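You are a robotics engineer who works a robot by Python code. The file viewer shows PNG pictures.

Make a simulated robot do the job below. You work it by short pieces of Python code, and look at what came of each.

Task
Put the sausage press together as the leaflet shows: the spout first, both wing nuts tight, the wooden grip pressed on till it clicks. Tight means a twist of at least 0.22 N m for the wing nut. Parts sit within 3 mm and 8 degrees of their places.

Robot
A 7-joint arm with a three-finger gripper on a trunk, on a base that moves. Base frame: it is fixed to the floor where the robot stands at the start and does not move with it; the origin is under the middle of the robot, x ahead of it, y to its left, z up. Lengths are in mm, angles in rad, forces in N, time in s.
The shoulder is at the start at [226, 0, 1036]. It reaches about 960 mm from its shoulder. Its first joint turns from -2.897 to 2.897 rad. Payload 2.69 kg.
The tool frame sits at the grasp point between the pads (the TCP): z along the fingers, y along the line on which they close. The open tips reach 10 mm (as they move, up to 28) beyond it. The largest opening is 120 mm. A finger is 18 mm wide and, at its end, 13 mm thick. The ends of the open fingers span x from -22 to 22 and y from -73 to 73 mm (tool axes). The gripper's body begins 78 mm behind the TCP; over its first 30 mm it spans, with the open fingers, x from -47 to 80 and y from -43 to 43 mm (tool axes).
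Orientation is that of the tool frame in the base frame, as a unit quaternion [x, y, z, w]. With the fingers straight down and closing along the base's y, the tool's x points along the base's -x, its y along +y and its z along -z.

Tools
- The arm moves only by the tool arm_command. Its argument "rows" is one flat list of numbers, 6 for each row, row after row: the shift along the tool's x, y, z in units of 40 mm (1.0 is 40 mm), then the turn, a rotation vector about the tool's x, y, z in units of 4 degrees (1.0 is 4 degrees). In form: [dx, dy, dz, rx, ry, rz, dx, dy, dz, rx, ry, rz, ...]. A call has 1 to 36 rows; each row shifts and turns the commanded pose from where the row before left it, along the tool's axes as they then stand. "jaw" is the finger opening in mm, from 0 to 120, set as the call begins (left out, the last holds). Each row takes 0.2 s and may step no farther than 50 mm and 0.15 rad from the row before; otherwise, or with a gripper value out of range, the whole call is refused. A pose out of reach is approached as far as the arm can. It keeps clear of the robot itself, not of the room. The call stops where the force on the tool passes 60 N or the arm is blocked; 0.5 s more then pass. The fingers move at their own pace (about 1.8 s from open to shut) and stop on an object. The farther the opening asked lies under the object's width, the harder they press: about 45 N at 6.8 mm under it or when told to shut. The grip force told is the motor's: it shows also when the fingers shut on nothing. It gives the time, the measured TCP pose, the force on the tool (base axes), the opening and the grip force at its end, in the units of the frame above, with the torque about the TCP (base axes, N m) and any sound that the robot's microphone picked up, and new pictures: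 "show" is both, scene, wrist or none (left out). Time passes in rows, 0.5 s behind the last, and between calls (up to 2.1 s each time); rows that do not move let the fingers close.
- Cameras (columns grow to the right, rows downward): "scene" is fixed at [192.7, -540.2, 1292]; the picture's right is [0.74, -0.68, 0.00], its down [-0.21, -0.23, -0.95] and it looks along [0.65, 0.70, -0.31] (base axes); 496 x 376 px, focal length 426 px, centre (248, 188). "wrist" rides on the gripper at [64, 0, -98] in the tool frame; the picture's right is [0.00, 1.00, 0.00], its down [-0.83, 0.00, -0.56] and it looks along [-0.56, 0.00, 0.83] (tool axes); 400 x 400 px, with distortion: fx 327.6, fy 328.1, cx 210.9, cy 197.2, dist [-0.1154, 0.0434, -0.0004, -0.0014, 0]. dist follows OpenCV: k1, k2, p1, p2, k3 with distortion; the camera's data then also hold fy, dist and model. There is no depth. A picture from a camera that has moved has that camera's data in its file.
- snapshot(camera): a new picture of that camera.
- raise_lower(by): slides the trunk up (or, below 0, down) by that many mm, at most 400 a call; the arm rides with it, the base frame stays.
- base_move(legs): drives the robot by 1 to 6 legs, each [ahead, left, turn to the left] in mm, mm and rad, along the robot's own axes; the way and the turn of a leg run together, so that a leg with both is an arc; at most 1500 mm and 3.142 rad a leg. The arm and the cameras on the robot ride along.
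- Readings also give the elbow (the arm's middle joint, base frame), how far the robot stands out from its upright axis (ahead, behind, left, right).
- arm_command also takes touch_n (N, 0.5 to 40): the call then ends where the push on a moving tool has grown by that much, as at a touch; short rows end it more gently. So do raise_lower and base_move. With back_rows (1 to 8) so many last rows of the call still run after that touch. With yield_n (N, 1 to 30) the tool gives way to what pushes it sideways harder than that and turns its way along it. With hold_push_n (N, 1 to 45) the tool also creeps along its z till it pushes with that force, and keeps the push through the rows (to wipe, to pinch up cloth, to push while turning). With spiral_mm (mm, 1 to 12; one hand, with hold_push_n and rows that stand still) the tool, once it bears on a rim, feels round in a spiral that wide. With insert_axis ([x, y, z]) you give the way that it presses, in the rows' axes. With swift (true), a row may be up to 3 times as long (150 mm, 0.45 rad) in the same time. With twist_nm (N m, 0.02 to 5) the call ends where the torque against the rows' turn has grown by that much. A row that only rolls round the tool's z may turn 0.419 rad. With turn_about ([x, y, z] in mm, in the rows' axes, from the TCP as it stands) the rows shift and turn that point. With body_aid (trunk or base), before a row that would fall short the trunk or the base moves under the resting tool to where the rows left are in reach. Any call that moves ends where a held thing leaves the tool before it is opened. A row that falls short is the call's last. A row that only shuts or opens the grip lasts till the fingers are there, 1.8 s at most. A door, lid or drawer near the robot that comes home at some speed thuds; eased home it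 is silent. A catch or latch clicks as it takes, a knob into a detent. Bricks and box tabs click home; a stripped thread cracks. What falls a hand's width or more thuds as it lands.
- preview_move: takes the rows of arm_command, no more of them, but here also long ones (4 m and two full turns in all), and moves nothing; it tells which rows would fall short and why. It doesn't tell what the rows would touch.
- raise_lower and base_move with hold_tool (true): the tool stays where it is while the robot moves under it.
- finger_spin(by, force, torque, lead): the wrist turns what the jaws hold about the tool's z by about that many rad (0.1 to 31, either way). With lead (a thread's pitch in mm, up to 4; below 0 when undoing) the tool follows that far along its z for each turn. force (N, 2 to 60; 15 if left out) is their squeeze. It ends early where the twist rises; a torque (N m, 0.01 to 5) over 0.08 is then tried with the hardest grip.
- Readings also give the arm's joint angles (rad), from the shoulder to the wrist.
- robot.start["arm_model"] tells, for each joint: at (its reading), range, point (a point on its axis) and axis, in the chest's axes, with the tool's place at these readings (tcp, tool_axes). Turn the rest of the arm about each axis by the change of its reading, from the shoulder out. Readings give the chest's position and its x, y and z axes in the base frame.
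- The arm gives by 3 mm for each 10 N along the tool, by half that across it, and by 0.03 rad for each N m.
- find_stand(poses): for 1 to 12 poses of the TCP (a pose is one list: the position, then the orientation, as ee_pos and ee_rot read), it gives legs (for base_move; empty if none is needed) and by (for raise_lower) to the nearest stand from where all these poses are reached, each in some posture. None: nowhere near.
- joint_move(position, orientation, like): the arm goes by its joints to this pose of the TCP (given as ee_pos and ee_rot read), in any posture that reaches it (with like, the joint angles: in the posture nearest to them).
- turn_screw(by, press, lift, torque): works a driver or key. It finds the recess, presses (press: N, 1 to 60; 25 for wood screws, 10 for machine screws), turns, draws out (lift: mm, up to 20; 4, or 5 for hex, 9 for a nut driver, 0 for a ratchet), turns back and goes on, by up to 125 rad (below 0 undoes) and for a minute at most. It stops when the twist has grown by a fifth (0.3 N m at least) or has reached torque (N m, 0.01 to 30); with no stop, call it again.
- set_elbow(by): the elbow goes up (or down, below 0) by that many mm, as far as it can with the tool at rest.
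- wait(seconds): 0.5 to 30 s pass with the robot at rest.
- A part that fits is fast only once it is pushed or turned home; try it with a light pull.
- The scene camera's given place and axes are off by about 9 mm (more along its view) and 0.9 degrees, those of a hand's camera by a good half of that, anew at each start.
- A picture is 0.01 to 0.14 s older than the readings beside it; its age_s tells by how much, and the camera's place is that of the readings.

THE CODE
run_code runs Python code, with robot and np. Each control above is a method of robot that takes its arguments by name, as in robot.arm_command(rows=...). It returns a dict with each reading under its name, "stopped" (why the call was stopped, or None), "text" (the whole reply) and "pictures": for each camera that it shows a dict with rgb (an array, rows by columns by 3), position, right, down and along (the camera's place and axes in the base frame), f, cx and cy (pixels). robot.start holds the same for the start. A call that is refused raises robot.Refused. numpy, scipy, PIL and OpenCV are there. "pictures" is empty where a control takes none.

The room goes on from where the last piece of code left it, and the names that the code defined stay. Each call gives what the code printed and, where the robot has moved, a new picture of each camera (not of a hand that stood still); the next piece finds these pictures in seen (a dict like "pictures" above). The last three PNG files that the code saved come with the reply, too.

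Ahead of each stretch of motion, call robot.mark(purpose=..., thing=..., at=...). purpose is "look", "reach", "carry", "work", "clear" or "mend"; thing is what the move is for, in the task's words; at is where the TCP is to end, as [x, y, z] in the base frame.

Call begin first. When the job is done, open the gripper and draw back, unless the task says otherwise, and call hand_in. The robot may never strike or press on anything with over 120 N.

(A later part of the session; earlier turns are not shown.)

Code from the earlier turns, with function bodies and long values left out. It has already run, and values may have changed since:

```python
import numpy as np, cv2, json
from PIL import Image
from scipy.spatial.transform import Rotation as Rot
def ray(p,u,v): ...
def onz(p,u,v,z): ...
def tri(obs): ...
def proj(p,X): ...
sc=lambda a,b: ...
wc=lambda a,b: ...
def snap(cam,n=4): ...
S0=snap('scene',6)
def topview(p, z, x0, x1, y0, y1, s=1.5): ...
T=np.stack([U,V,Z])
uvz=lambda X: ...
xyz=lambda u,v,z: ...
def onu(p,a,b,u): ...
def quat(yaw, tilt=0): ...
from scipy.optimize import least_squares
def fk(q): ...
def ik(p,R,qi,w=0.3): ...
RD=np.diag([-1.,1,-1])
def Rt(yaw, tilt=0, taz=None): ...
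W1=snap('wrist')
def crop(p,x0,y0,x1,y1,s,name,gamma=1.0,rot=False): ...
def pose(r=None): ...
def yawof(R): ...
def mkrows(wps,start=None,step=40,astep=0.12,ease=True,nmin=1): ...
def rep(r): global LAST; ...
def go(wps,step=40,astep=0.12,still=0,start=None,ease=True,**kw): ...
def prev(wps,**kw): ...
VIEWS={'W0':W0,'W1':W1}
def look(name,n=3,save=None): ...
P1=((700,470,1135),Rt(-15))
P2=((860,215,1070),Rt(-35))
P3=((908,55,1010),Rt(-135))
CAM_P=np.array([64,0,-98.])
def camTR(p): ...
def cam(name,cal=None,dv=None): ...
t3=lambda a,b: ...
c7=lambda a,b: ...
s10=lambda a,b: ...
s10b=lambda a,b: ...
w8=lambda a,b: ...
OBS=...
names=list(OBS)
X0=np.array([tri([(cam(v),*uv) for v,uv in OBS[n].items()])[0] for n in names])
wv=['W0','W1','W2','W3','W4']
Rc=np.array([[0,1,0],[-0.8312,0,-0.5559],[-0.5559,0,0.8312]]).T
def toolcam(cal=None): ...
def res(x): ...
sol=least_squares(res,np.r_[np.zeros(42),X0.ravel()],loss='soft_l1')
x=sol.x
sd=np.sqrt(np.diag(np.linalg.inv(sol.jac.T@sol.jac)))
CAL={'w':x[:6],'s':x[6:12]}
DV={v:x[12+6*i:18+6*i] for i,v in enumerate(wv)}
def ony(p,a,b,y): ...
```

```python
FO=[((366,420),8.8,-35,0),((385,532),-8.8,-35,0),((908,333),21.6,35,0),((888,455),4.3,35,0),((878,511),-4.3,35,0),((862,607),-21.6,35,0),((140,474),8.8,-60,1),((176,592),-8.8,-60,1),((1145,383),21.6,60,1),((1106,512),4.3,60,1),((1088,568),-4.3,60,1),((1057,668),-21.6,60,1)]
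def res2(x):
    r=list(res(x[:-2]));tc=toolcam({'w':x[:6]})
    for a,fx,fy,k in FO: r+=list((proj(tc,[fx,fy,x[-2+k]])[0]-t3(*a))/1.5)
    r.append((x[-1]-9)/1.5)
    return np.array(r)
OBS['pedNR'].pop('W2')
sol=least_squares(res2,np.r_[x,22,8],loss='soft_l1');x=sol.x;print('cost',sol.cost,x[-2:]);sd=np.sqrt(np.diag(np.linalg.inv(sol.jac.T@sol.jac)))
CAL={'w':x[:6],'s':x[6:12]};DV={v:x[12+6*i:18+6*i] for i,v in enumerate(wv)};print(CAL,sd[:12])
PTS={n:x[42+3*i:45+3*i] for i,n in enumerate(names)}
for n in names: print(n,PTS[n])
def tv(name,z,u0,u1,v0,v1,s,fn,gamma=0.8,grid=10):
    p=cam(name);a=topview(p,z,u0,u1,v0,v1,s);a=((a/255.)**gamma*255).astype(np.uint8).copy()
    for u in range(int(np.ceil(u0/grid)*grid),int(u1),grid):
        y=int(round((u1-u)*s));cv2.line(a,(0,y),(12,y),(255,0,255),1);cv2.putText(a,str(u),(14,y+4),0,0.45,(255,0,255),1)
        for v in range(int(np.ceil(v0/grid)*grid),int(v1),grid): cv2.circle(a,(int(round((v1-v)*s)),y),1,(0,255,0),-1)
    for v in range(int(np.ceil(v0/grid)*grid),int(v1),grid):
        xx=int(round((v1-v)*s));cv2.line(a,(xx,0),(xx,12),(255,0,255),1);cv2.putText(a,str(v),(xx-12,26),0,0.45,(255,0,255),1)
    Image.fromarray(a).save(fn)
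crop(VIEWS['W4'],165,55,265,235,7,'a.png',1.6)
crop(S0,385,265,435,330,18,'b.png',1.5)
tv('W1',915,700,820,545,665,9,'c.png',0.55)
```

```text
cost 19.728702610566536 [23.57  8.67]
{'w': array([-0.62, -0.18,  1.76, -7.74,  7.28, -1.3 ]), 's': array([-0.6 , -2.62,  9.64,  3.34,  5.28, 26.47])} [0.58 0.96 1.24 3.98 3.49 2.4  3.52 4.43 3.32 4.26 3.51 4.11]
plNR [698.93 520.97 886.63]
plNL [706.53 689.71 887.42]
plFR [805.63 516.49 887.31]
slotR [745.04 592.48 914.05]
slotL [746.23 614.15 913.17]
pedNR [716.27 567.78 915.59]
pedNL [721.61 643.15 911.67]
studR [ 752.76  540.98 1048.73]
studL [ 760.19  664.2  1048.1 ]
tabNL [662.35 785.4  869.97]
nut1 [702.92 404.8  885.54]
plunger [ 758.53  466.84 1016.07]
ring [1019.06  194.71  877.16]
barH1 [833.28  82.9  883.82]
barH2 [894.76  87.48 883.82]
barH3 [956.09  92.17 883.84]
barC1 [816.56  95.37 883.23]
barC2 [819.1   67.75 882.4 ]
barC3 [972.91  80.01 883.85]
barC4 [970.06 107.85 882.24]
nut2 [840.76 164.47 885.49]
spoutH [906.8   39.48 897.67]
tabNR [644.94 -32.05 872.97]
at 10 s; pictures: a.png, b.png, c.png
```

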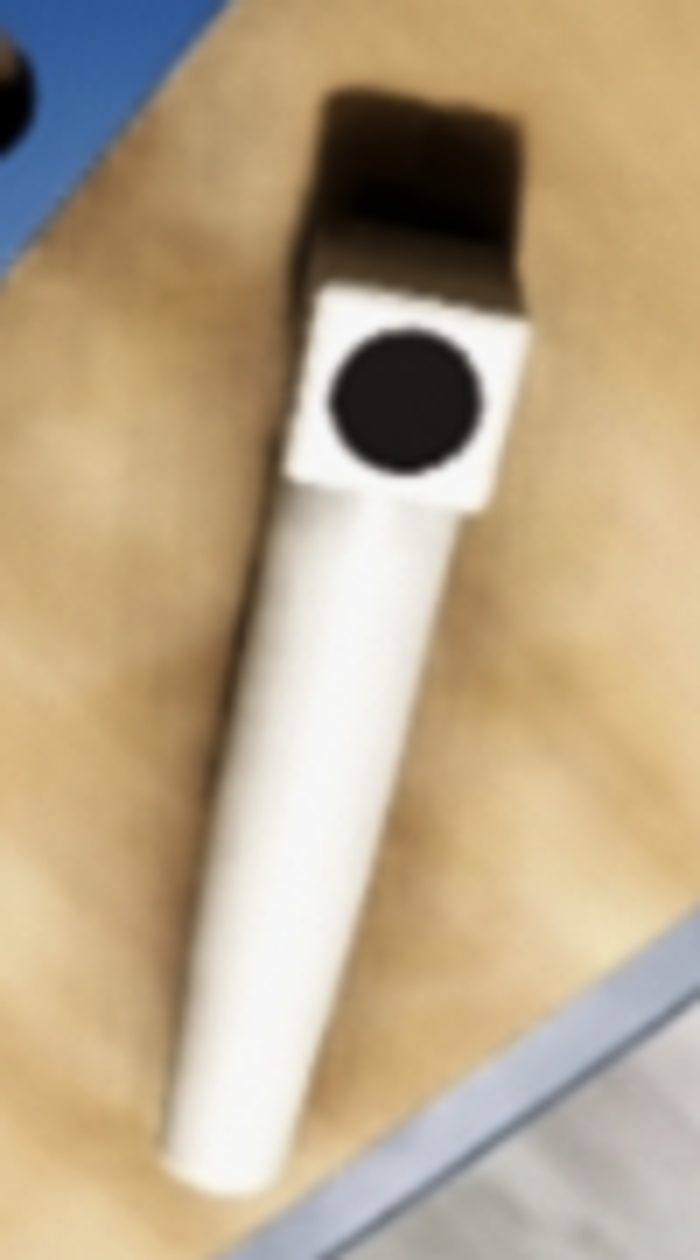

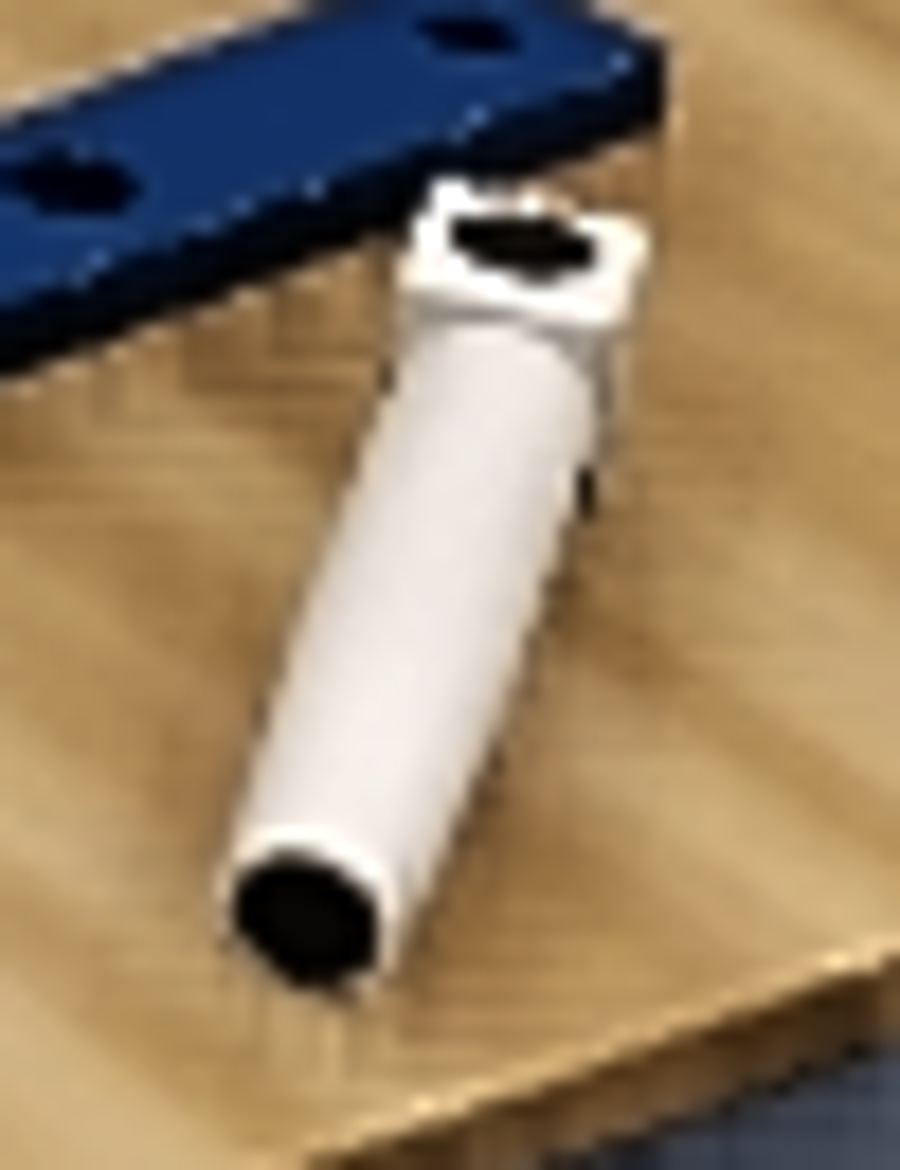

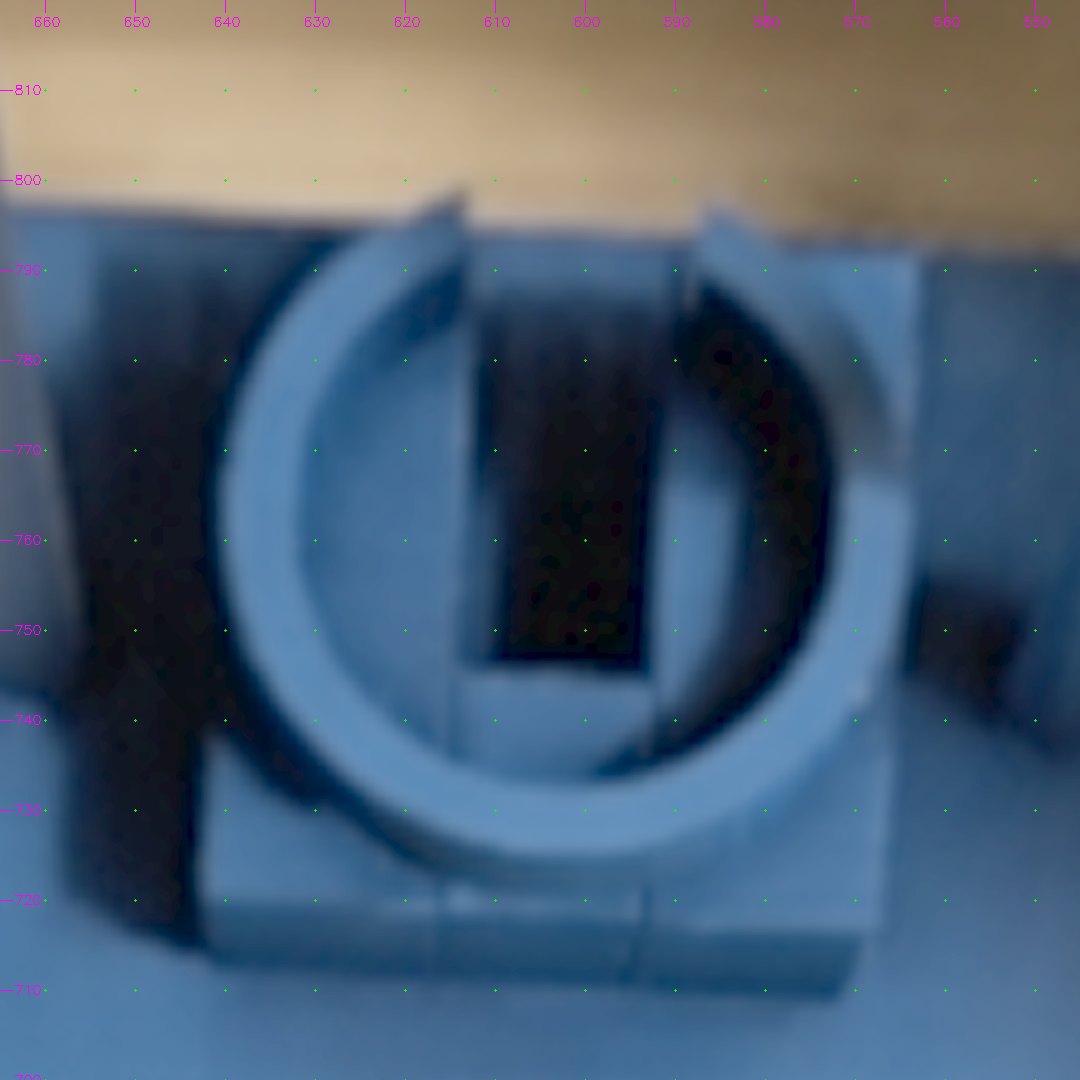

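```python
from scipy.ndimage import map_coordinates, gaussian_filter
def seg(a,b,n=10,m=0.12):
    t=np.linspace(m,1-m,n)[:,None];a=np.array(a,float);b=np.array(b,float);P=a+(b-a)*t
    return P,np.tile((b-a)/np.linalg.norm(b-a),(n,1))
def arc(c,r,a0=0,a1=360,n=24,R=np.eye(3)):
    t=np.radians(np.linspace(a0,a1,n,endpoint=(a1-a0)!=360))
    return np.array(c)+r*np.stack([np.cos(t),np.sin(t),0*t],1)@R.T,np.stack([-np.sin(t),np.cos(t),0*t],1)@R.T
def sil(a,b,r,o,side,n=10,m=0.1):
    a=np.array(a,float);b=np.array(b,float);d=(b-a)/np.linalg.norm(b-a);w=o-a;w=w-d*(w@d);D=np.linalg.norm(w);w/=D
    e=r*(r/D*w+side*np.sqrt(1-(r/D)**2)*np.cross(d,w));return seg(a+e,b+e,n,m)
def findedge(img,uv,nn,w):
    s=np.arange(-w-1,w+1.01,0.25);tt=np.stack([nn[:,1],-nn[:,0]],1);prof=0
    for k in (-0.7,0,0.7):
        P=uv[:,None]+nn[:,None]*s[None,:,None]+k*tt[:,None]-0.5
        prof=prof+np.stack([map_coordinates(img[...,c],[P[...,1],P[...,0]],order=3,mode='nearest',prefilter=False) for c in range(3)],-1)/3
    g=np.linalg.norm(prof[:,4:]-prof[:,:-4],axis=2);s=s[2:-2]
    gw=g*np.exp(-0.5*(s/(1.2*w))**2);i=np.argmax(gw[:,1:-1],1)+1;k=np.arange(len(i))
    for _ in range(3): i=np.clip(i+(g[k,i+1]>g[k,i])-(g[k,i-1]>g[k,i])*1,1,len(s)-2)
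    a,b,c=g[k,i-1],g[k,i],g[k,i+1];d=np.clip(0.5*(a-c)/np.minimum(a-2*b+c,-1e-6),-1,1)
    ok=(b>4)&(i>1)&(i<len(s)-2)&(uv[:,0]>2)&(uv[:,1]>2)&(uv[:,0]<img.shape[1]-2)&(uv[:,1]<img.shape[0]-2)
    return uv+nn*(s[i]+0.25*d)[:,None],ok
def efit(model,p0,prior,cams,ws=(3,2,1.5),show=None,zoom=6,gamma=0.7,camf=None,verbose=True):
    keys=list(p0);x0=np.array([p0[k] for k in keys],float);x=x0.copy();sg=np.array([prior.get(k,10.) for k in keys])
    imgs={v:cams[v]['rgb'].astype(float) for v in cams}
    getC=(lambda x:camf(dict(zip(keys,x)))) if camf else (lambda x:cams)
    for w in ws:
        E=[];C=getC(x)
        for v,(P,D) in model(dict(zip(keys,x)),C):
            uv=proj(C[v],P);t=proj(C[v],P+0.1*D)-uv;t/=np.linalg.norm(t,axis=1)[:,None];nn=np.stack([-t[:,1],t[:,0]],1)
            e,ok=findedge(imgs[v],uv,nn,w);E.append((e,nn,ok))
        def f(x):
            C=getC(x)
            return np.concatenate([(((proj(C[v],P)-e)*nn).sum(1)*ok)/0.3 for (v,(P,D)),(e,nn,ok) in zip(model(dict(zip(keys,x)),C),E)]+[(x-x0)/sg])
        so=least_squares(f,x,loss='soft_l1');x=so.x
    sd=np.sqrt(np.diag(np.linalg.inv(so.jac.T@so.jac)));C=getC(x)
    if verbose: print(' '.join('%s=%.2f(%.2f)'%(k,a,b) for k,a,b in zip(keys,x,sd)),'| rms px %.2f'%(0.3*np.sqrt(np.mean(so.fun**2))))
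    out=dict(zip(keys,x))
    if show:
        tiles=[]
        for vv in cams:
            L=[(proj(C[v],P),e,ok) for (v,(P,D)),(e,nn,ok) in zip(model(out,C),E) if v==vv]
            if not L: continue
            al=np.concatenate([l[0] for l in L]);x0_,y0_=np.maximum(al.min(0)-8,0).astype(int);x1_,y1_=np.minimum(al.max(0)+8,imgs[vv].shape[1::-1]).astype(int)
            z=min(zoom*2,750/(y1_-y0_),900/(x1_-x0_))
            a=cv2.resize(((imgs[vv][y0_:y1_,x0_:x1_]/255)**gamma*255).astype(np.uint8),None,fx=z,fy=z,interpolation=cv2.INTER_CUBIC)
            for uv,e,ok in L:
                for p_,e_,o_ in zip(uv,e,ok):
                    cv2.circle(a,tuple(((p_-[x0_,y0_])*z).astype(int).tolist()),2,(0,255,0),-1)
                    if o_: cv2.circle(a,tuple(((e_-[x0_,y0_])*z).astype(int).tolist()),1,(255,0,0),-1)
            tiles.append(a)
        h=max(t.shape[0] for t in tiles)
        Image.fromarray(np.concatenate([np.pad(t,((0,h-t.shape[0]),(0,4),(0,0))) for t in tiles],1)).save(show)
    return out
def fr(u,v,a):
    R=Rot.from_euler('z',a,degrees=True).as_matrix();return (lambda x,y,z:np.array([u,v,0])+R@np.array([x,y,z])),R
def mbase(p,C):
    F,R=fr(p['u'],p['v'],p['a']);E=[];pl,pw,zp=p['pl'],p['pw'],p['zp'];s=p['s']
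    E+=[('W1',seg(F(-pl,-pw,zp),F(pl-20,-pw,zp),8,0.2)),('W1',seg(F(pl,-pw+22,zp),F(pl,-45,zp),5)),('W1',seg(F(pl,30,zp),F(pl,66,zp),6)),('W1',seg(F(-pl,pw,zp),F(pl,pw,zp))),('W1',seg(F(-pl,-pw,zp),F(-pl,pw,zp),14))]
    E+=[('W2',seg(F(-pl,-pw,zp),F(pl,-pw,zp))),('W2',seg(F(-pl,-pw,zp),F(-pl,60,zp),14)),('W2',seg(F(pl,-pw,zp),F(pl,-58,zp),5)),('W2',seg(F(pl,-5,zp),F(pl,45,zp),6))]
    for v in ('W1','W2'):
        E+=[(v,arc(F(0,0,p['zc']),p['ri'],120,320,20,R)),(v,seg(F(-p['b'],-s,p['zs']),F(-p['b'],s,p['zs']),6,0.2)),(v,seg(F(-8,-s,p['zs']),F(14,-s,p['zs']),6)),(v,seg(F(0,s,p['zs']),F(22,s,p['zs']),6))]
    E+=[('W1',arc(F(0,0,p['zc']),p['ro'],60,215,16,R)),('W2',arc(F(0,0,p['zc']),p['ro'],70,240,16,R))]
    for v in ('W1','S0'):
        for sy in (-1,1):
            for sd_ in (-1,1): E.append((v,sil(F(0,sy*p['d'],940),F(0,sy*p['d'],1015),p['rp'],C[v]['position'],sd_,8)))
    return E
CC={v:cam(v) for v in ('W1','W2','S0')}
BASE=efit(mbase,dict(u=756.3,v=602.7,a=-2.7,pl=53.5,pw=84.5,zp=887,zc=928,ri=29,ro=37,b=11,s=11,zs=914,d=61.7,rp=6),{},CC,show='a.png')
def mspout(p,C):
    F,R=fr(p['u'],p['v'],p['a']);E=[];h=p['h'];z=p['z']
    E+=[('W4',arc(F(0,0,z),p['rh'])),('W4',seg(F(-h,-h,z),F(-h,h,z),6)),('W4',seg(F(-h,-h,z),F(h,-h,z),6)),('W4',seg(F(-h,h,z),F(h,h,z),6)),('S0',arc(F(0,0,z),p['rh'],n=12))]
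    for v in ('W4','S0'):
        for sd_ in (-1,1): E.append((v,sil(F(25,0,p['za']),F(p['L'],0,p['zb']),p['r'],C[v]['position'],sd_,12)))
    Rx=R@np.array([[0,0,1],[1,0,0],[0,1,0.]])
    E+=[('S0',arc(F(p['L'],0,p['zb']),p['rt'],n=12,R=Rx)),('W4',arc(F(p['L'],0,p['zb']),p['r'],40,140,6,R=Rx))]
    return E
print(tri([(cam('S0'),385+305/18,265+918/18),(cam('W4'),165+222/7,55+1150/7)]))
SP=efit(mspout,dict(u=906.8,v=39.5,a=-148,h=10.2,z=897.7,rh=7,za=884,zb=884,L=108,r=9,rt=7),{},{v:cam(v) for v in ('W4','S0')},ws=(5,3,2,1.5),show='b.png',gamma=1.3)
```

```text
u=757.03(0.10) v=602.84(0.05) a=-2.82(0.08) pl=55.94(0.10) pw=85.51(0.11) zp=883.81(0.34) zc=926.73(0.19) ri=29.44(0.07) ro=36.55(0.08) b=10.82(0.17) s=10.95(0.08) zs=911.96(0.28) d=62.19(0.09) rp=6.92(0.07) | rms px 0.36
(array([821.38, -19.45, 882.3 ]), array([0.12, 0.12]))
u=906.45(0.08) v=39.18(0.09) a=-145.24(0.08) h=10.14(0.06) z=897.43(0.28) rh=7.04(0.05) za=883.95(0.94) zb=881.99(0.19) L=103.23(0.22) r=9.01(0.08) rt=6.03(0.16) | rms px 0.38
at 10 s; pictures: b.png
```

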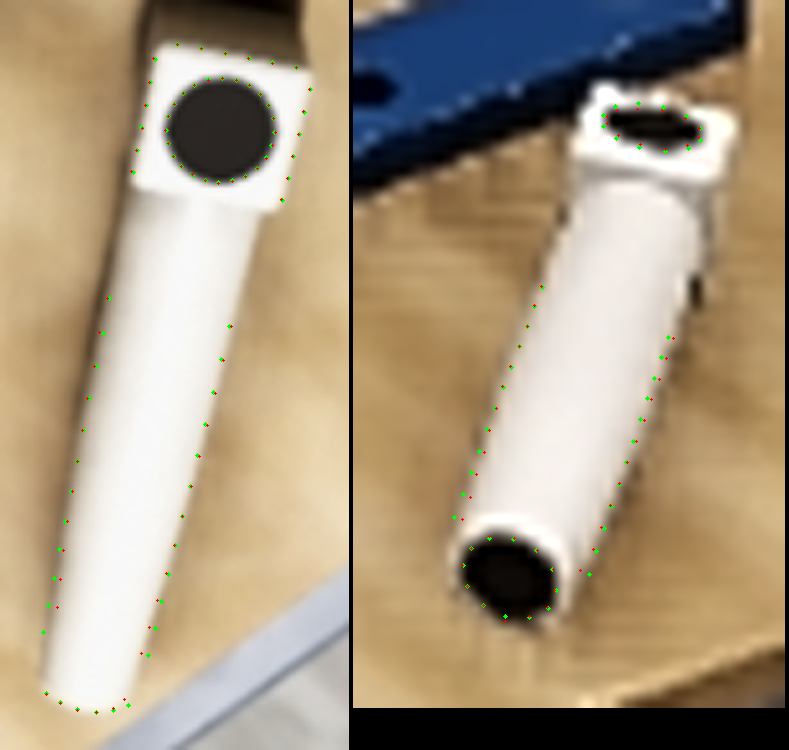

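```python
dirv=lambda a:np.array([np.cos(np.radians(a)),np.sin(np.radians(a)),0])
G=np.array([SP['u'],SP['v'],0])+66*dirv(SP['a']);print(G)
robot.mark(purpose='reach',thing='spout',at=list(xyz(G[0],G[1],904)))
go([(G+[0,0,935],Rt(SP['a']))],jaw=42);look('W5',save='a.png')
```

```text
[852.23   1.56   0.  ]
t 11.5 uvz [849.93   1.26 933.6 ] yaw -145.33 zaxis [  -0.3    0.1 -100. ] F [ 0.38 -0.19  0.3 ] M [ 0.   -0.01 -0.01] open 41.9 gf 0.1 | stop: None
   q [1.445, 1.916, -1.532, 1.684, -1.222, 1.571, -0.361] elbow [ 497.  -56. 1157.]
   >> joints allow a turn about the tool's z of: [0.698, -2.618]
at 12 s; pictures: scene, wrist, a.png
```

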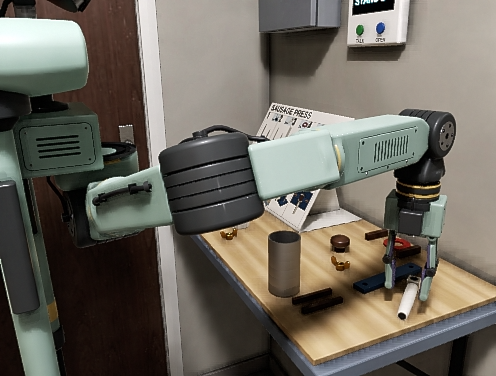

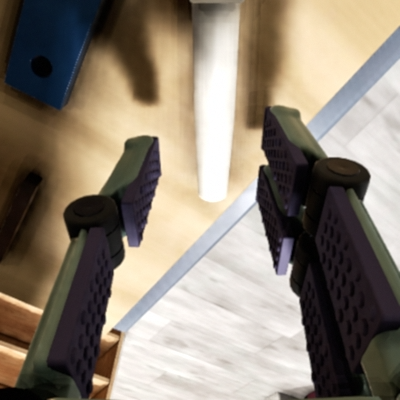

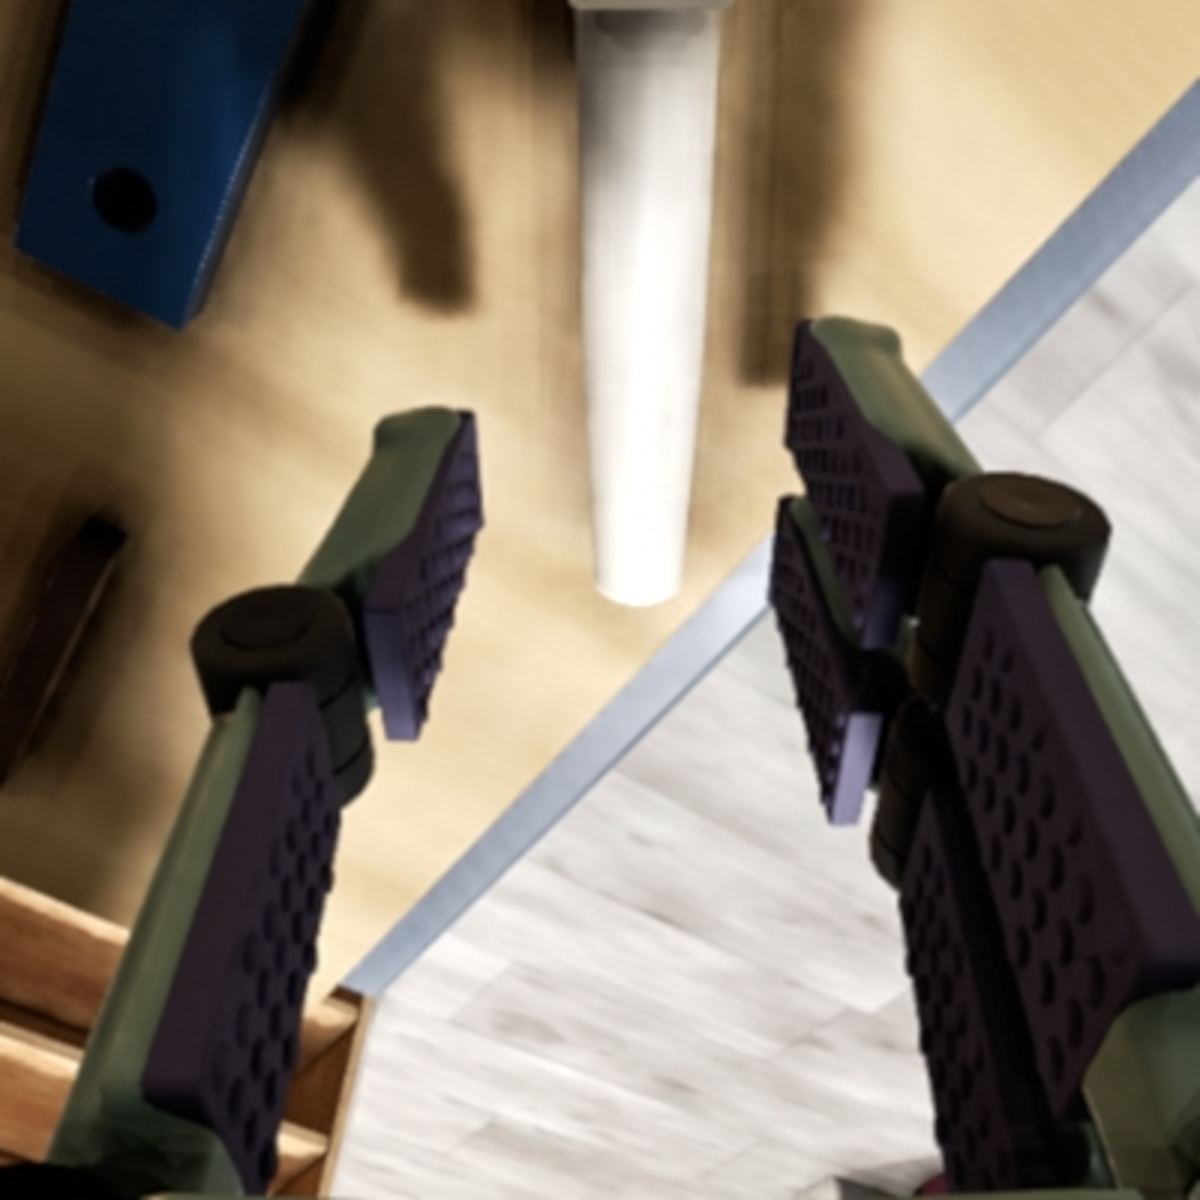

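```python
def mspout2(p,C):
    F,R=fr(p['u'],p['v'],p['a']);E=mspout(p,C);h=p['h'];z=p['z']
    for sd_ in (-1,1): E.append(('W5',sil(F(15,0,p['za']),F(p['L'],0,p['zb']),p['r'],C['W5']['position'],sd_,12)))
    Rx=R@np.array([[0,0,1],[1,0,0],[0,1,0.]])
    E+=[('W5',arc(F(p['L'],0,p['zb']),p['r'],40,140,6,R=Rx))]
    return E
SP2=efit(mspout2,SP,{},{v:cam(v) for v in ('W4','S0','W5')},ws=(5,3,2,1.5))
print(onz(cam('W5'),125/3,200/3,883.8),PTS['barH1'],tri([(cam('W5'),125/3,200/3),(cam('W3'),237/3,385/3),(cam('W4'),329/3,398/3)]))
tc=toolcam()
for a,y in [((470,412),-21),((484,524),-21),((800,322),21),((784,445),21),((779,499),21),((768,598),21)]: print(ony(tc,*t3(*a),y))
go([(G+[0,0,905],Rt(SP['a']))],step=12,touch_n=6)
```

```text
u=906.45(0.08) v=39.15(0.09) a=-145.18(0.06) h=10.14(0.06) z=897.36(0.27) rh=7.04(0.04) za=885.00(0.83) zb=882.01(0.18) L=103.37(0.19) r=9.10(0.06) rt=6.04(0.17) | rms px 0.49
[833.18  82.03 883.8 ] [833.28  82.9  883.82] (array([833.03,  82.52, 883.16]), array([0.34, 0.16, 0.35]))
[ 10.59 -21.    22.57]
[ -8.24 -21.    25.8 ]
[23.14 21.   21.87]
[ 4.76 21.   25.04]
[-3.54 21.   24.88]
[-21.16  21.    25.88]
t 13.1 uvz [853.5    1.24 905.3 ] yaw -145.33 zaxis [  -0.5    0.2 -100. ] F [-0.04 -0.54 -0.1 ] M [0.   0.02 0.02] open 41.9 gf 0.1 | stop: None
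   q [1.435, 1.881, -1.573, 1.7, -1.262, 1.532, -0.351] elbow [ 497.  -56. 1149.]
   >> joints allow a turn about the tool's z of: [1.047, -2.618]
at 13 s; pictures: scene, wrist
```

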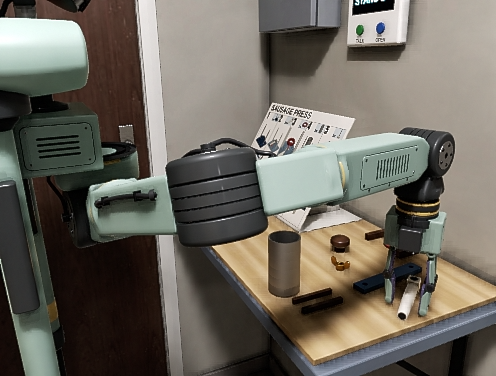

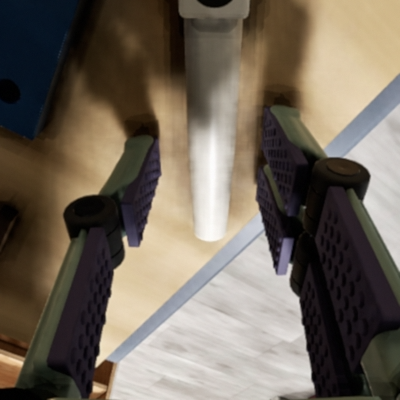

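```python
look('W6')
def grip(j,n=1): return rep(robot.arm_command(rows=[0.]*6*n,jaw=j))
grip(12);look('W7',save='a.png')
def mspv(v):
    def m(p,C):
        F,R=fr(p['u'],p['v'],p['a']);E=[];h=10.14;z=p['z']
        for sd_ in (-1,1): E.append((v,sil(F(15,0,z-12.5),F(50,0,z-13.5),p['r'],C[v]['position'],sd_,10)))
        for sd_ in (-1,1): E.append((v,seg(F(5,sd_*h,z),F(h,sd_*h,z),3,0.2)))
        E.append((v,seg(F(h,-h,z),F(h,h,z),8)))
        E.append((v,arc(F(0,0,z),7.04,-45,45,7,R)))
        return E
    return m
for v in ('W6','W7'):
    o=efit(mspv(v),dict(u=SP['u'],v=SP['v'],a=SP['a'],z=897.4,r=9.1),{'z':0.5},{v:cam(v)},ws=(6,3,2),show='b.png')
```

```text
t 14.6 uvz [853.06   1.31 905.2 ] yaw -145.33 zaxis [   0.4   -0.3 -100. ] F [-1.08 -0.24 -0.4 ] M [-0.   -0.03 -0.02] open 18.0 gf 26.6 | stop: None
   q [1.44, 1.881, -1.571, 1.709, -1.267, 1.525, -0.346] elbow [ 496.  -58. 1146.]
   >> mean force: [0.01, -0.07, -0.21]
   >> joints allow a turn about the tool's z of: [1.047, -2.618]
u=906.69(0.06) v=37.39(0.07) a=-145.56(0.14) z=897.37(0.41) r=9.47(0.05) | rms px 0.53
u=905.66(0.06) v=40.94(0.07) a=-144.24(0.13) z=896.74(0.66) r=9.65(0.06) | rms px 0.44
at 15 s; pictures: scene, wrist, a.png, b.png
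```

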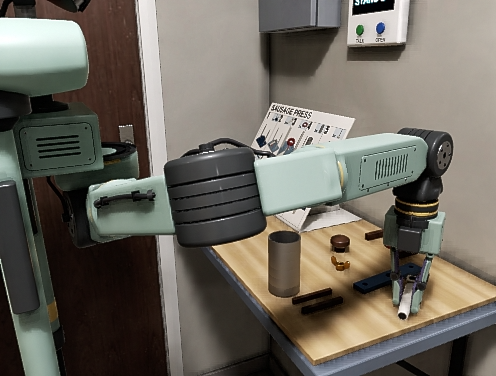

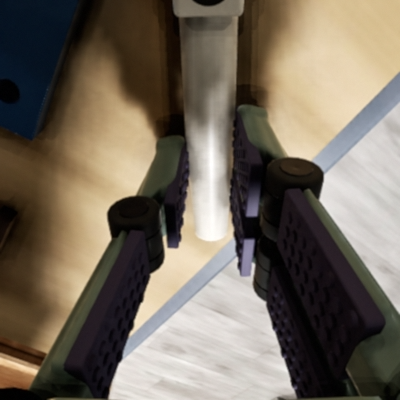

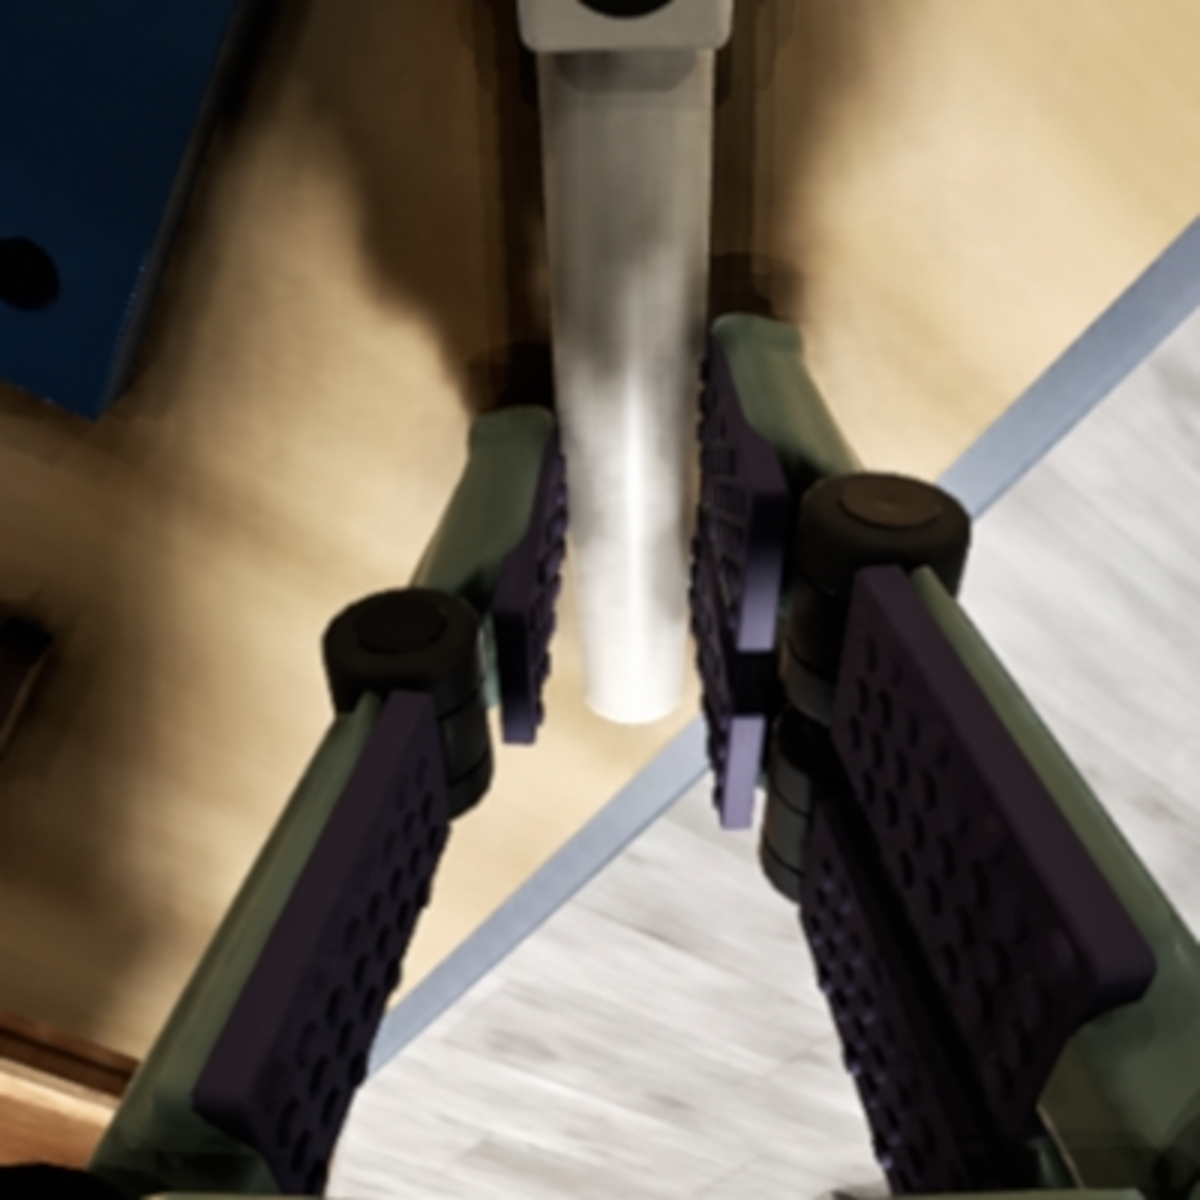

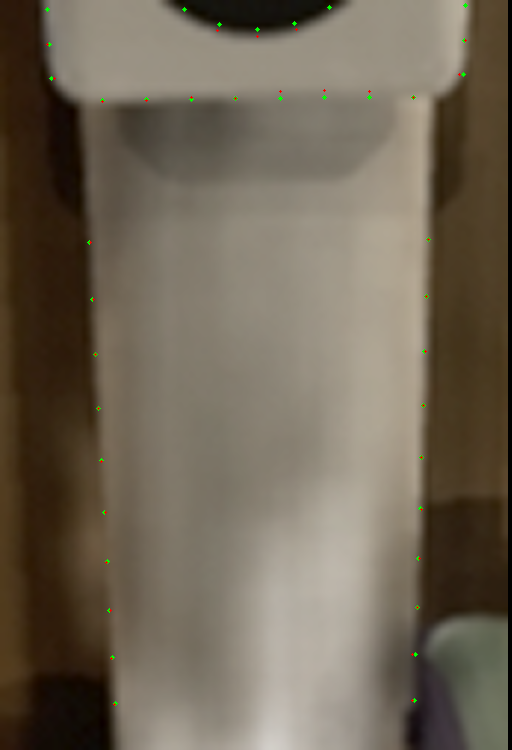

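```python
m0=(uvz([821.1,401.7,1143.3]),T@Rot.from_quat([0.155,0.988,0.001,0.001]).as_matrix())
tg=[P1,P2,P3,(G+[0,0,935],Rt(SP['a'])),(G+[0,0,905],Rt(SP['a']))]
ms=[m0]+[VIEWS[v]['pose'] for v in ('W2','W3','W4','W5','W6','W7')]
cp,cR=m0[0],Rt(-0.12)
CM={}
for i,v in enumerate(('W2','W3','W4','W5','W6','W7')):
    if i<5:
        p,R=ms[i];cp=cp+cR@R.T@(np.array(tg[i][0])-p);cR=cR@R.T@tg[i][1]
    p,R=ms[i+1];CM[v]=(cp.copy(),cR.copy())
    o,Rcam=camTR(VIEWS[v])
    print(v,'cmd',cp,'cmd z',cR[:2,2]*1000,'meas-cmd',p-cp,Rot.from_matrix(R@cR.T).as_rotvec()*1000,'| cam in tool',R.T@(o-p),Rot.from_matrix(Rc.T@R.T@Rcam).as_rotvec()*1000)
a=cv2.cvtColor(VIEWS['W6']['rgb'],cv2.COLOR_RGB2GRAY).astype(np.float32);b=cv2.cvtColor(VIEWS['W7']['rgb'],cv2.COLOR_RGB2GRAY).astype(np.float32)
for sl in [np.s_[20:150,0:80],np.s_[20:150,320:400],np.s_[300:400,140:230]]:
    w=cv2.findTransformECC(a[sl],b[sl],np.eye(2,3,dtype=np.float32),cv2.MOTION_TRANSLATION)[1];print(w[:,2])
print(robot.snapshot(camera='wrist')['text'])
```

```text
W2 cmd [ 700.16  470.02 1135.3 ] cmd z [-1.67 -2.28] meas-cmd [ 1.46  0.98 -0.2 ] [ 4.28 -1.62  1.18] | cam in tool [ 62.59  -1.25 -99.47] [-1.73  3.34 -1.99]
W3 cmd [ 858.14  213.56 1071.04] cmd z [-1.62 -4.28] meas-cmd [ 1.62  1.55 -0.84] [-1.05  3.23 -2.73] | cam in tool [ 63.83  -0.25 -99.84] [-1.11  1.39 -4.83]
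W4 cmd [ 907.02   53.65 1010.83] cmd z [3.23 1.05] meas-cmd [ 2.42 -0.3   0.67] [ 1.02 -0.18  4.54] | cam in tool [ 63.04  -1.27 -99.26] [ 2.95  0.8  -3.02]
W5 cmd [849.56   2.04 934.4 ] cmd z [-0.19 -1.02] meas-cmd [ 0.37 -0.78 -0.8 ] [1.94 2.49 3.09] | cam in tool [  64.05   -1.27 -100.21] [ 1.24  2.65 -1.4 ]
W6 cmd [851.93   2.28 905.8 ] cmd z [ 2.49 -1.94] meas-cmd [ 1.57 -1.04 -0.5 ] [3.77 7.84 1.63] | cam in tool [ 64.06  -0.71 -99.91] [ 0.24  5.66 -3.88]
W7 cmd [851.93   2.28 905.8 ] cmd z [ 2.49 -1.94] meas-cmd [ 1.13 -0.97 -0.6 ] [-0.77 -1.07  1.63] | cam in tool [ 65.21  -2.04 -99.22] [-1.66  3.34 -3.42]
[-1.65 -0.56]
[-1.91  0.8 ]
[-0.73  1.83]
taken
at 15 s; pictures: none, as the robot has not moved
```

```python
for i in range(3):
    r=robot.wait(seconds=0.5);p,R=pose(r)
    s_=robot.snapshot(camera='wrist');o,Rcam=camTR(s_['pictures']['wrist'])
    print(r['clock'],p,r['ee_rot'],r['joint angles'],o,Rcam[:,2]*1000,'| cam in tool',R.T@(o-p),Rot.from_matrix(Rc.T@R.T@Rcam).as_rotvec()*1000, list(s_.keys()))
print(camTR(VIEWS['W7'])[0],camTR(VIEWS['W7'])[1][:,2]*1000,camTR(VIEWS['W6'])[0],camTR(VIEWS['W6'])[1][:,2]*1000)
o,Rcam=camTR(robot.start['pictures']['wrist']);p,R=pose(robot.start);print(R.T@(o-p),Rot.from_matrix(Rc.T@R.T@Rcam).as_rotvec()*1000)
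o,Rcam=camTR(W1);p,R=m0;print(R.T@(o-p),Rot.from_matrix(Rc.T@R.T@Rcam).as_rotvec()*1000)
```

```text
15.1 [853.15   1.34 905.2 ] [0.989, 0.148, 0.001, 0.002] [1.44, 1.881, -1.571, 1.709, -1.267, 1.525, -0.346] [ 905.18   40.35 1004.5 ] [-453.45 -322.05 -831.06] | cam in tool [ 65.11  -2.07 -99.22] [-1.66  3.37 -3.46] ['stopped', 'text', 'taken', 'pictures']
15.6 [853.15   1.34 905.2 ] [0.989, 0.148, 0.001, 0.002] [1.44, 1.881, -1.571, 1.709, -1.267, 1.525, -0.346] [ 905.18   40.35 1004.5 ] [-453.45 -322.05 -831.06] | cam in tool [ 65.11  -2.07 -99.22] [-1.66  3.37 -3.46] ['stopped', 'text', 'taken', 'pictures']
16.1 [853.15   1.34 905.2 ] [0.989, 0.148, 0.001, 0.002] [1.44, 1.881, -1.571, 1.709, -1.267, 1.525, -0.346] [ 905.18   40.35 1004.5 ] [-453.45 -322.05 -831.06] | cam in tool [ 65.11  -2.07 -99.22] [-1.66  3.37 -3.46] ['stopped', 'text', 'taken', 'pictures']
[ 905.18   40.35 1004.5 ] [-453.47 -322.03 -831.06] [ 906.31   38.09 1005.  ] [-458.25 -319.27 -829.5 ]
[ 64.    -0.77 -98.6 ] [ 0.02  3.58 -0.34]
[  63.31   -0.65 -101.21] [ 1.23  1.88 -5.75]
at 16 s; pictures: scene, wrist
```

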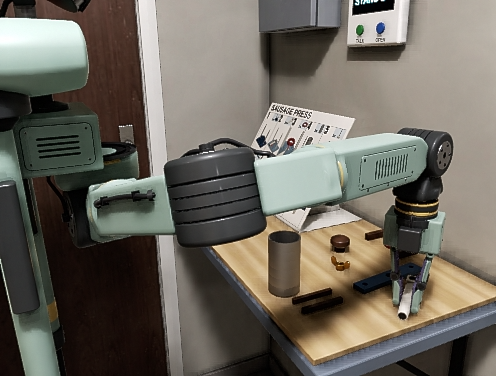

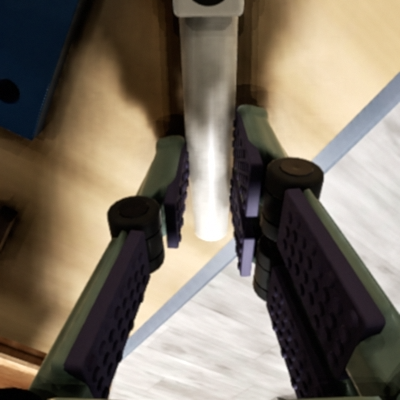

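```python
VIEWS['W0']['pose']=pose(robot.start);VIEWS['W1']['pose']=m0
def mountoff():
    L=[]
    for v,p in VIEWS.items():
        if 'pose' in p:
            o,Rcam=camTR(p);pp,R=p['pose'];L.append(np.r_[R.T@(o-pp),Rot.from_matrix(Rc.T@R.T@Rcam).as_rotvec()])
    return np.mean(L,0),np.std(L,0)
MO,_=mountoff();print(MO[:3],MO[3:]*1000,_[:3],_[3:]*1000)
def toolpose(name):
    p=VIEWS[name];pp,R=p['pose'];o,Rcam=camTR(p)
    R2=Rcam@(Rc@Rot.from_rotvec(MO[3:]).as_matrix()).T;p2=o-R2@MO[:3]
    return 0.7*pp+0.3*p2,R@Rot.from_rotvec(0.5*Rot.from_matrix(R.T@R2).as_rotvec()).as_matrix()
TP={}
def cam(name,cal=None,dv=None):
    p=VIEWS[name];cal=cal or CAL;dv=DV if dv is None else dv;q=dict(p)
    if 'dist' in p:
        if name not in TP: TP[name]=toolpose(name)
        pp,R=TP[name];d=dv.get(name,np.zeros(6));pp=pp+d[:3];R=Rot.from_rotvec(d[3:]/1000).as_matrix()@R
        q['tool']=(pp,R);o=pp+R@CAM_P;R=R@Rc;c=cal['w']
    else:
        o,R=camTR(p);c=cal['s']
    o=o+R@c[:3];R=R@Rot.from_rotvec(c[3:]/1000).as_matrix()
    q.update(position=o,right=R[:,0],down=R[:,1],along=R[:,2]);return q
OBS['barH1']['W5']=t3(125,200);OBS['barC2']['W5']=t3(180,328);OBS['barC1']['W5']=t3(15,247)
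OBS['barH1']['W7']=t3(18,273);OBS['barC2']['W7']=t3(95,418)
def BA():
    global CAL,DV,PTS
    names=list(OBS);wv=sorted({v for n in names for v in OBS[n] if v[0]=='W'});nv=len(wv);k=12+6*nv
    X0=np.array([tri([(cam(v),*uv) for v,uv in OBS[n].items()])[0] for n in names])
    def f(x):
        cal={'w':x[:6],'s':x[6:12]};dv={v:x[12+6*i:18+6*i] for i,v in enumerate(wv)};X=x[k:-2].reshape(-1,3)
        C={v:cam(v,cal,dv) for v in wv+['S0']};r=[]
        for n,P in zip(names,X):
            for v,uv in OBS[n].items(): r+=list((proj(C[v],P)[0]-uv)/0.5)
        r+=list(x[:3]/3)+list(x[3:6]/6)+list(x[6:9]/6)+list(x[9:12]/12)
        for v in wv: r+=list(dv[v]/(np.array([.5,.5,.5,2.5,2.5,2.5])*(3 if v=='W0' else 1)))
        tc=toolcam(cal)
        for a,fx,fy,kk in FO: r+=list((proj(tc,[fx,fy,x[-2+kk]])[0]-t3(*a))/1.5)
        r.append((x[-1]-9)/1.5)
        D=dict(zip(names,X))
        for grp in (['plNR','plNL','plFR'],['barH1','barH2','barH3'],['studR','studL'],['nut1','nut2']):
            m=np.mean([D[g][2] for g in grp]);r+=[(D[g][2]-m)/0.4 for g in grp]
        return np.array(r)
    so=least_squares(f,np.r_[CAL['w'],CAL['s'],np.zeros(6*nv),X0.ravel(),23,9],loss='soft_l1');x=so.x
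    sd=np.sqrt(np.diag(np.linalg.inv(so.jac.T@so.jac)))
    CAL={'w':x[:6],'s':x[6:12]};DV={v:x[12+6*i:18+6*i] for i,v in enumerate(wv)};PTS=dict(zip(names,x[k:-2].reshape(-1,3)))
    print('cost',so.cost,CAL,sd[:6],x[-2:]);print(DV)
    for n in names: print(n,PTS[n],end='; ')
BA();print()
BASE=efit(mbase,BASE,{},{v:cam(v) for v in ('W1','W2','S0')},show='c.png')
def intool(name):
    # the picture with the camera in an upright frame that rides with the tool (x=-tool x, y=tool y, z=-tool z)
    q=toolcam();q['rgb']=VIEWS[name]['rgb']
    for k in ('position','right','down','along'): q[k]=RD@q[k]
    return q
HS=efit(mspv('W7'),dict(u=-65,v=0,a=0,z=-7.8,r=9.5),{'z':0.5},{'W7':intool('W7')},ws=(6,3,2))
```

```text
[ 63.76  -1.03 -99.71] [ 0.15  2.83 -3.08] [0.74 0.51 0.73] [1.53 1.43 1.68]
cost 20.47868325440308 {'w': array([-0.83, -0.13,  1.7 , -8.  ,  8.77, -3.26]), 's': array([-2.68, -0.65,  6.07,  2.98,  6.79, 26.93])} [0.51 0.93 1.24 3.56 2.92 2.47] [23.49  8.6 ]
{'W0': array([-0.55,  0.12,  0.9 ,  5.32,  1.33, -0.49]), 'W1': array([-0.07,  0.07, -0.06,  0.23,  0.64,  0.26]), 'W2': array([-0.01, -0.09, -0.12, -0.31, -0.16,  0.05]), 'W3': array([ 0.17, -0.06,  0.17, -0.42, -0.92, -0.65]), 'W4': array([-0.08, -0.16, -0.11, -0.57, -0.06,  0.65]), 'W5': array([ 0.19,  0.16,  0.03,  0.4 , -0.28, -0.16]), 'W7': array([-0.13,  0.03,  0.03,  0.02,  0.15,  0.02])}
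plNR [698.24 521.79 884.3 ]; plNL [706.51 690.56 884.36]; plFR [805.44 517.23 884.33]; slotR [744.25 593.19 912.36]; slotL [745.43 614.8  911.59]; pedNR [715.81 568.44 912.98]; pedNL [721.04 643.92 909.54]; studR [ 752.13  541.46 1046.16]; studL [ 759.45  664.55 1046.13]; tabNL [662.42 786.49 866.94]; nut1 [702.26 405.2  882.3 ]; plunger [ 758.19  467.57 1013.52]; ring [1019.79  194.06  874.14]; barH1 [833.06  82.07 880.43]; barH2 [895.13  86.68 880.45]; barH3 [956.54  91.15 880.47]; barC1 [816.18  94.59 879.68]; barC2 [818.52  67.34 879.6 ]; barC3 [973.36  78.92 880.62]; barC4 [970.57 106.92 878.99]; nut2 [840.78 164.31 882.27]; spoutH [907.23  38.26 894.44]; tabNR [643.22 -33.7  870.22]; 
u=756.27(0.09) v=603.46(0.05) a=-2.93(0.08) pl=55.90(0.09) pw=85.42(0.10) zp=882.08(0.31) zc=925.10(0.18) ri=29.41(0.06) ro=36.54(0.08) b=10.89(0.17) s=10.93(0.08) zs=910.45(0.28) d=62.05(0.09) rp=6.90(0.07) | rms px 0.32
u=-64.74(0.07) v=-0.99(0.06) a=0.90(0.12) z=-9.46(0.72) r=9.62(0.06) | rms px 0.46
at 16 s; pictures: none, as the robot has not moved
```

```python
def Rz(a): return Rot.from_euler('z',a,degrees=True).as_matrix()
BC=np.array([BASE['u'],BASE['v'],0]);BA_=BASE['a']
yaw=BA_-HS['a'];PS=BC+2.5*dirv(BA_)-Rz(yaw)@[HS['u'],HS['v'],0];print(PS,yaw)
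w=[((853,5,950),Rt(-145)),((845,110,1020),Rt(-115)),((835,300,1090),Rt(-62)),((826,500,1102),Rt(-12)),(PS+[0,-15,1095],Rt(yaw)),(PS+[0,0,1060],Rt(yaw)),(PS+[0,0,1010],Rt(yaw))]
prev(w)
robot.mark(purpose='carry',thing='spout',at=list(xyz(PS[0],PS[1],917)))
go(w);look('W8',save='a.png')
```

```text
[823.43 600.     0.  ] -3.827391067183439
every row is in reach
t 17.7 uvz [849.38  67.62 992.7 ] yaw -127.55 zaxis [   0.1   -0.2 -100. ] F [-0.78  0.49 -0.2 ] M [ 0.    0.   -0.01] open 11.1 gf 0.1 | stop: stopped in row 6: the held thing left the tool; the commanded pose is now the measured one
   q [1.396, 1.974, -1.401, 1.74, -1.147, 1.658, -0.522] elbow [ 507.  -41. 1181.]
   >> joints allow a turn about the tool's z of: [0.175, -2.443]
   >> stopped in row 6: the held thing left the tool; the commanded pose is now the measured one
at 18 s; pictures: scene, wrist, a.png
```

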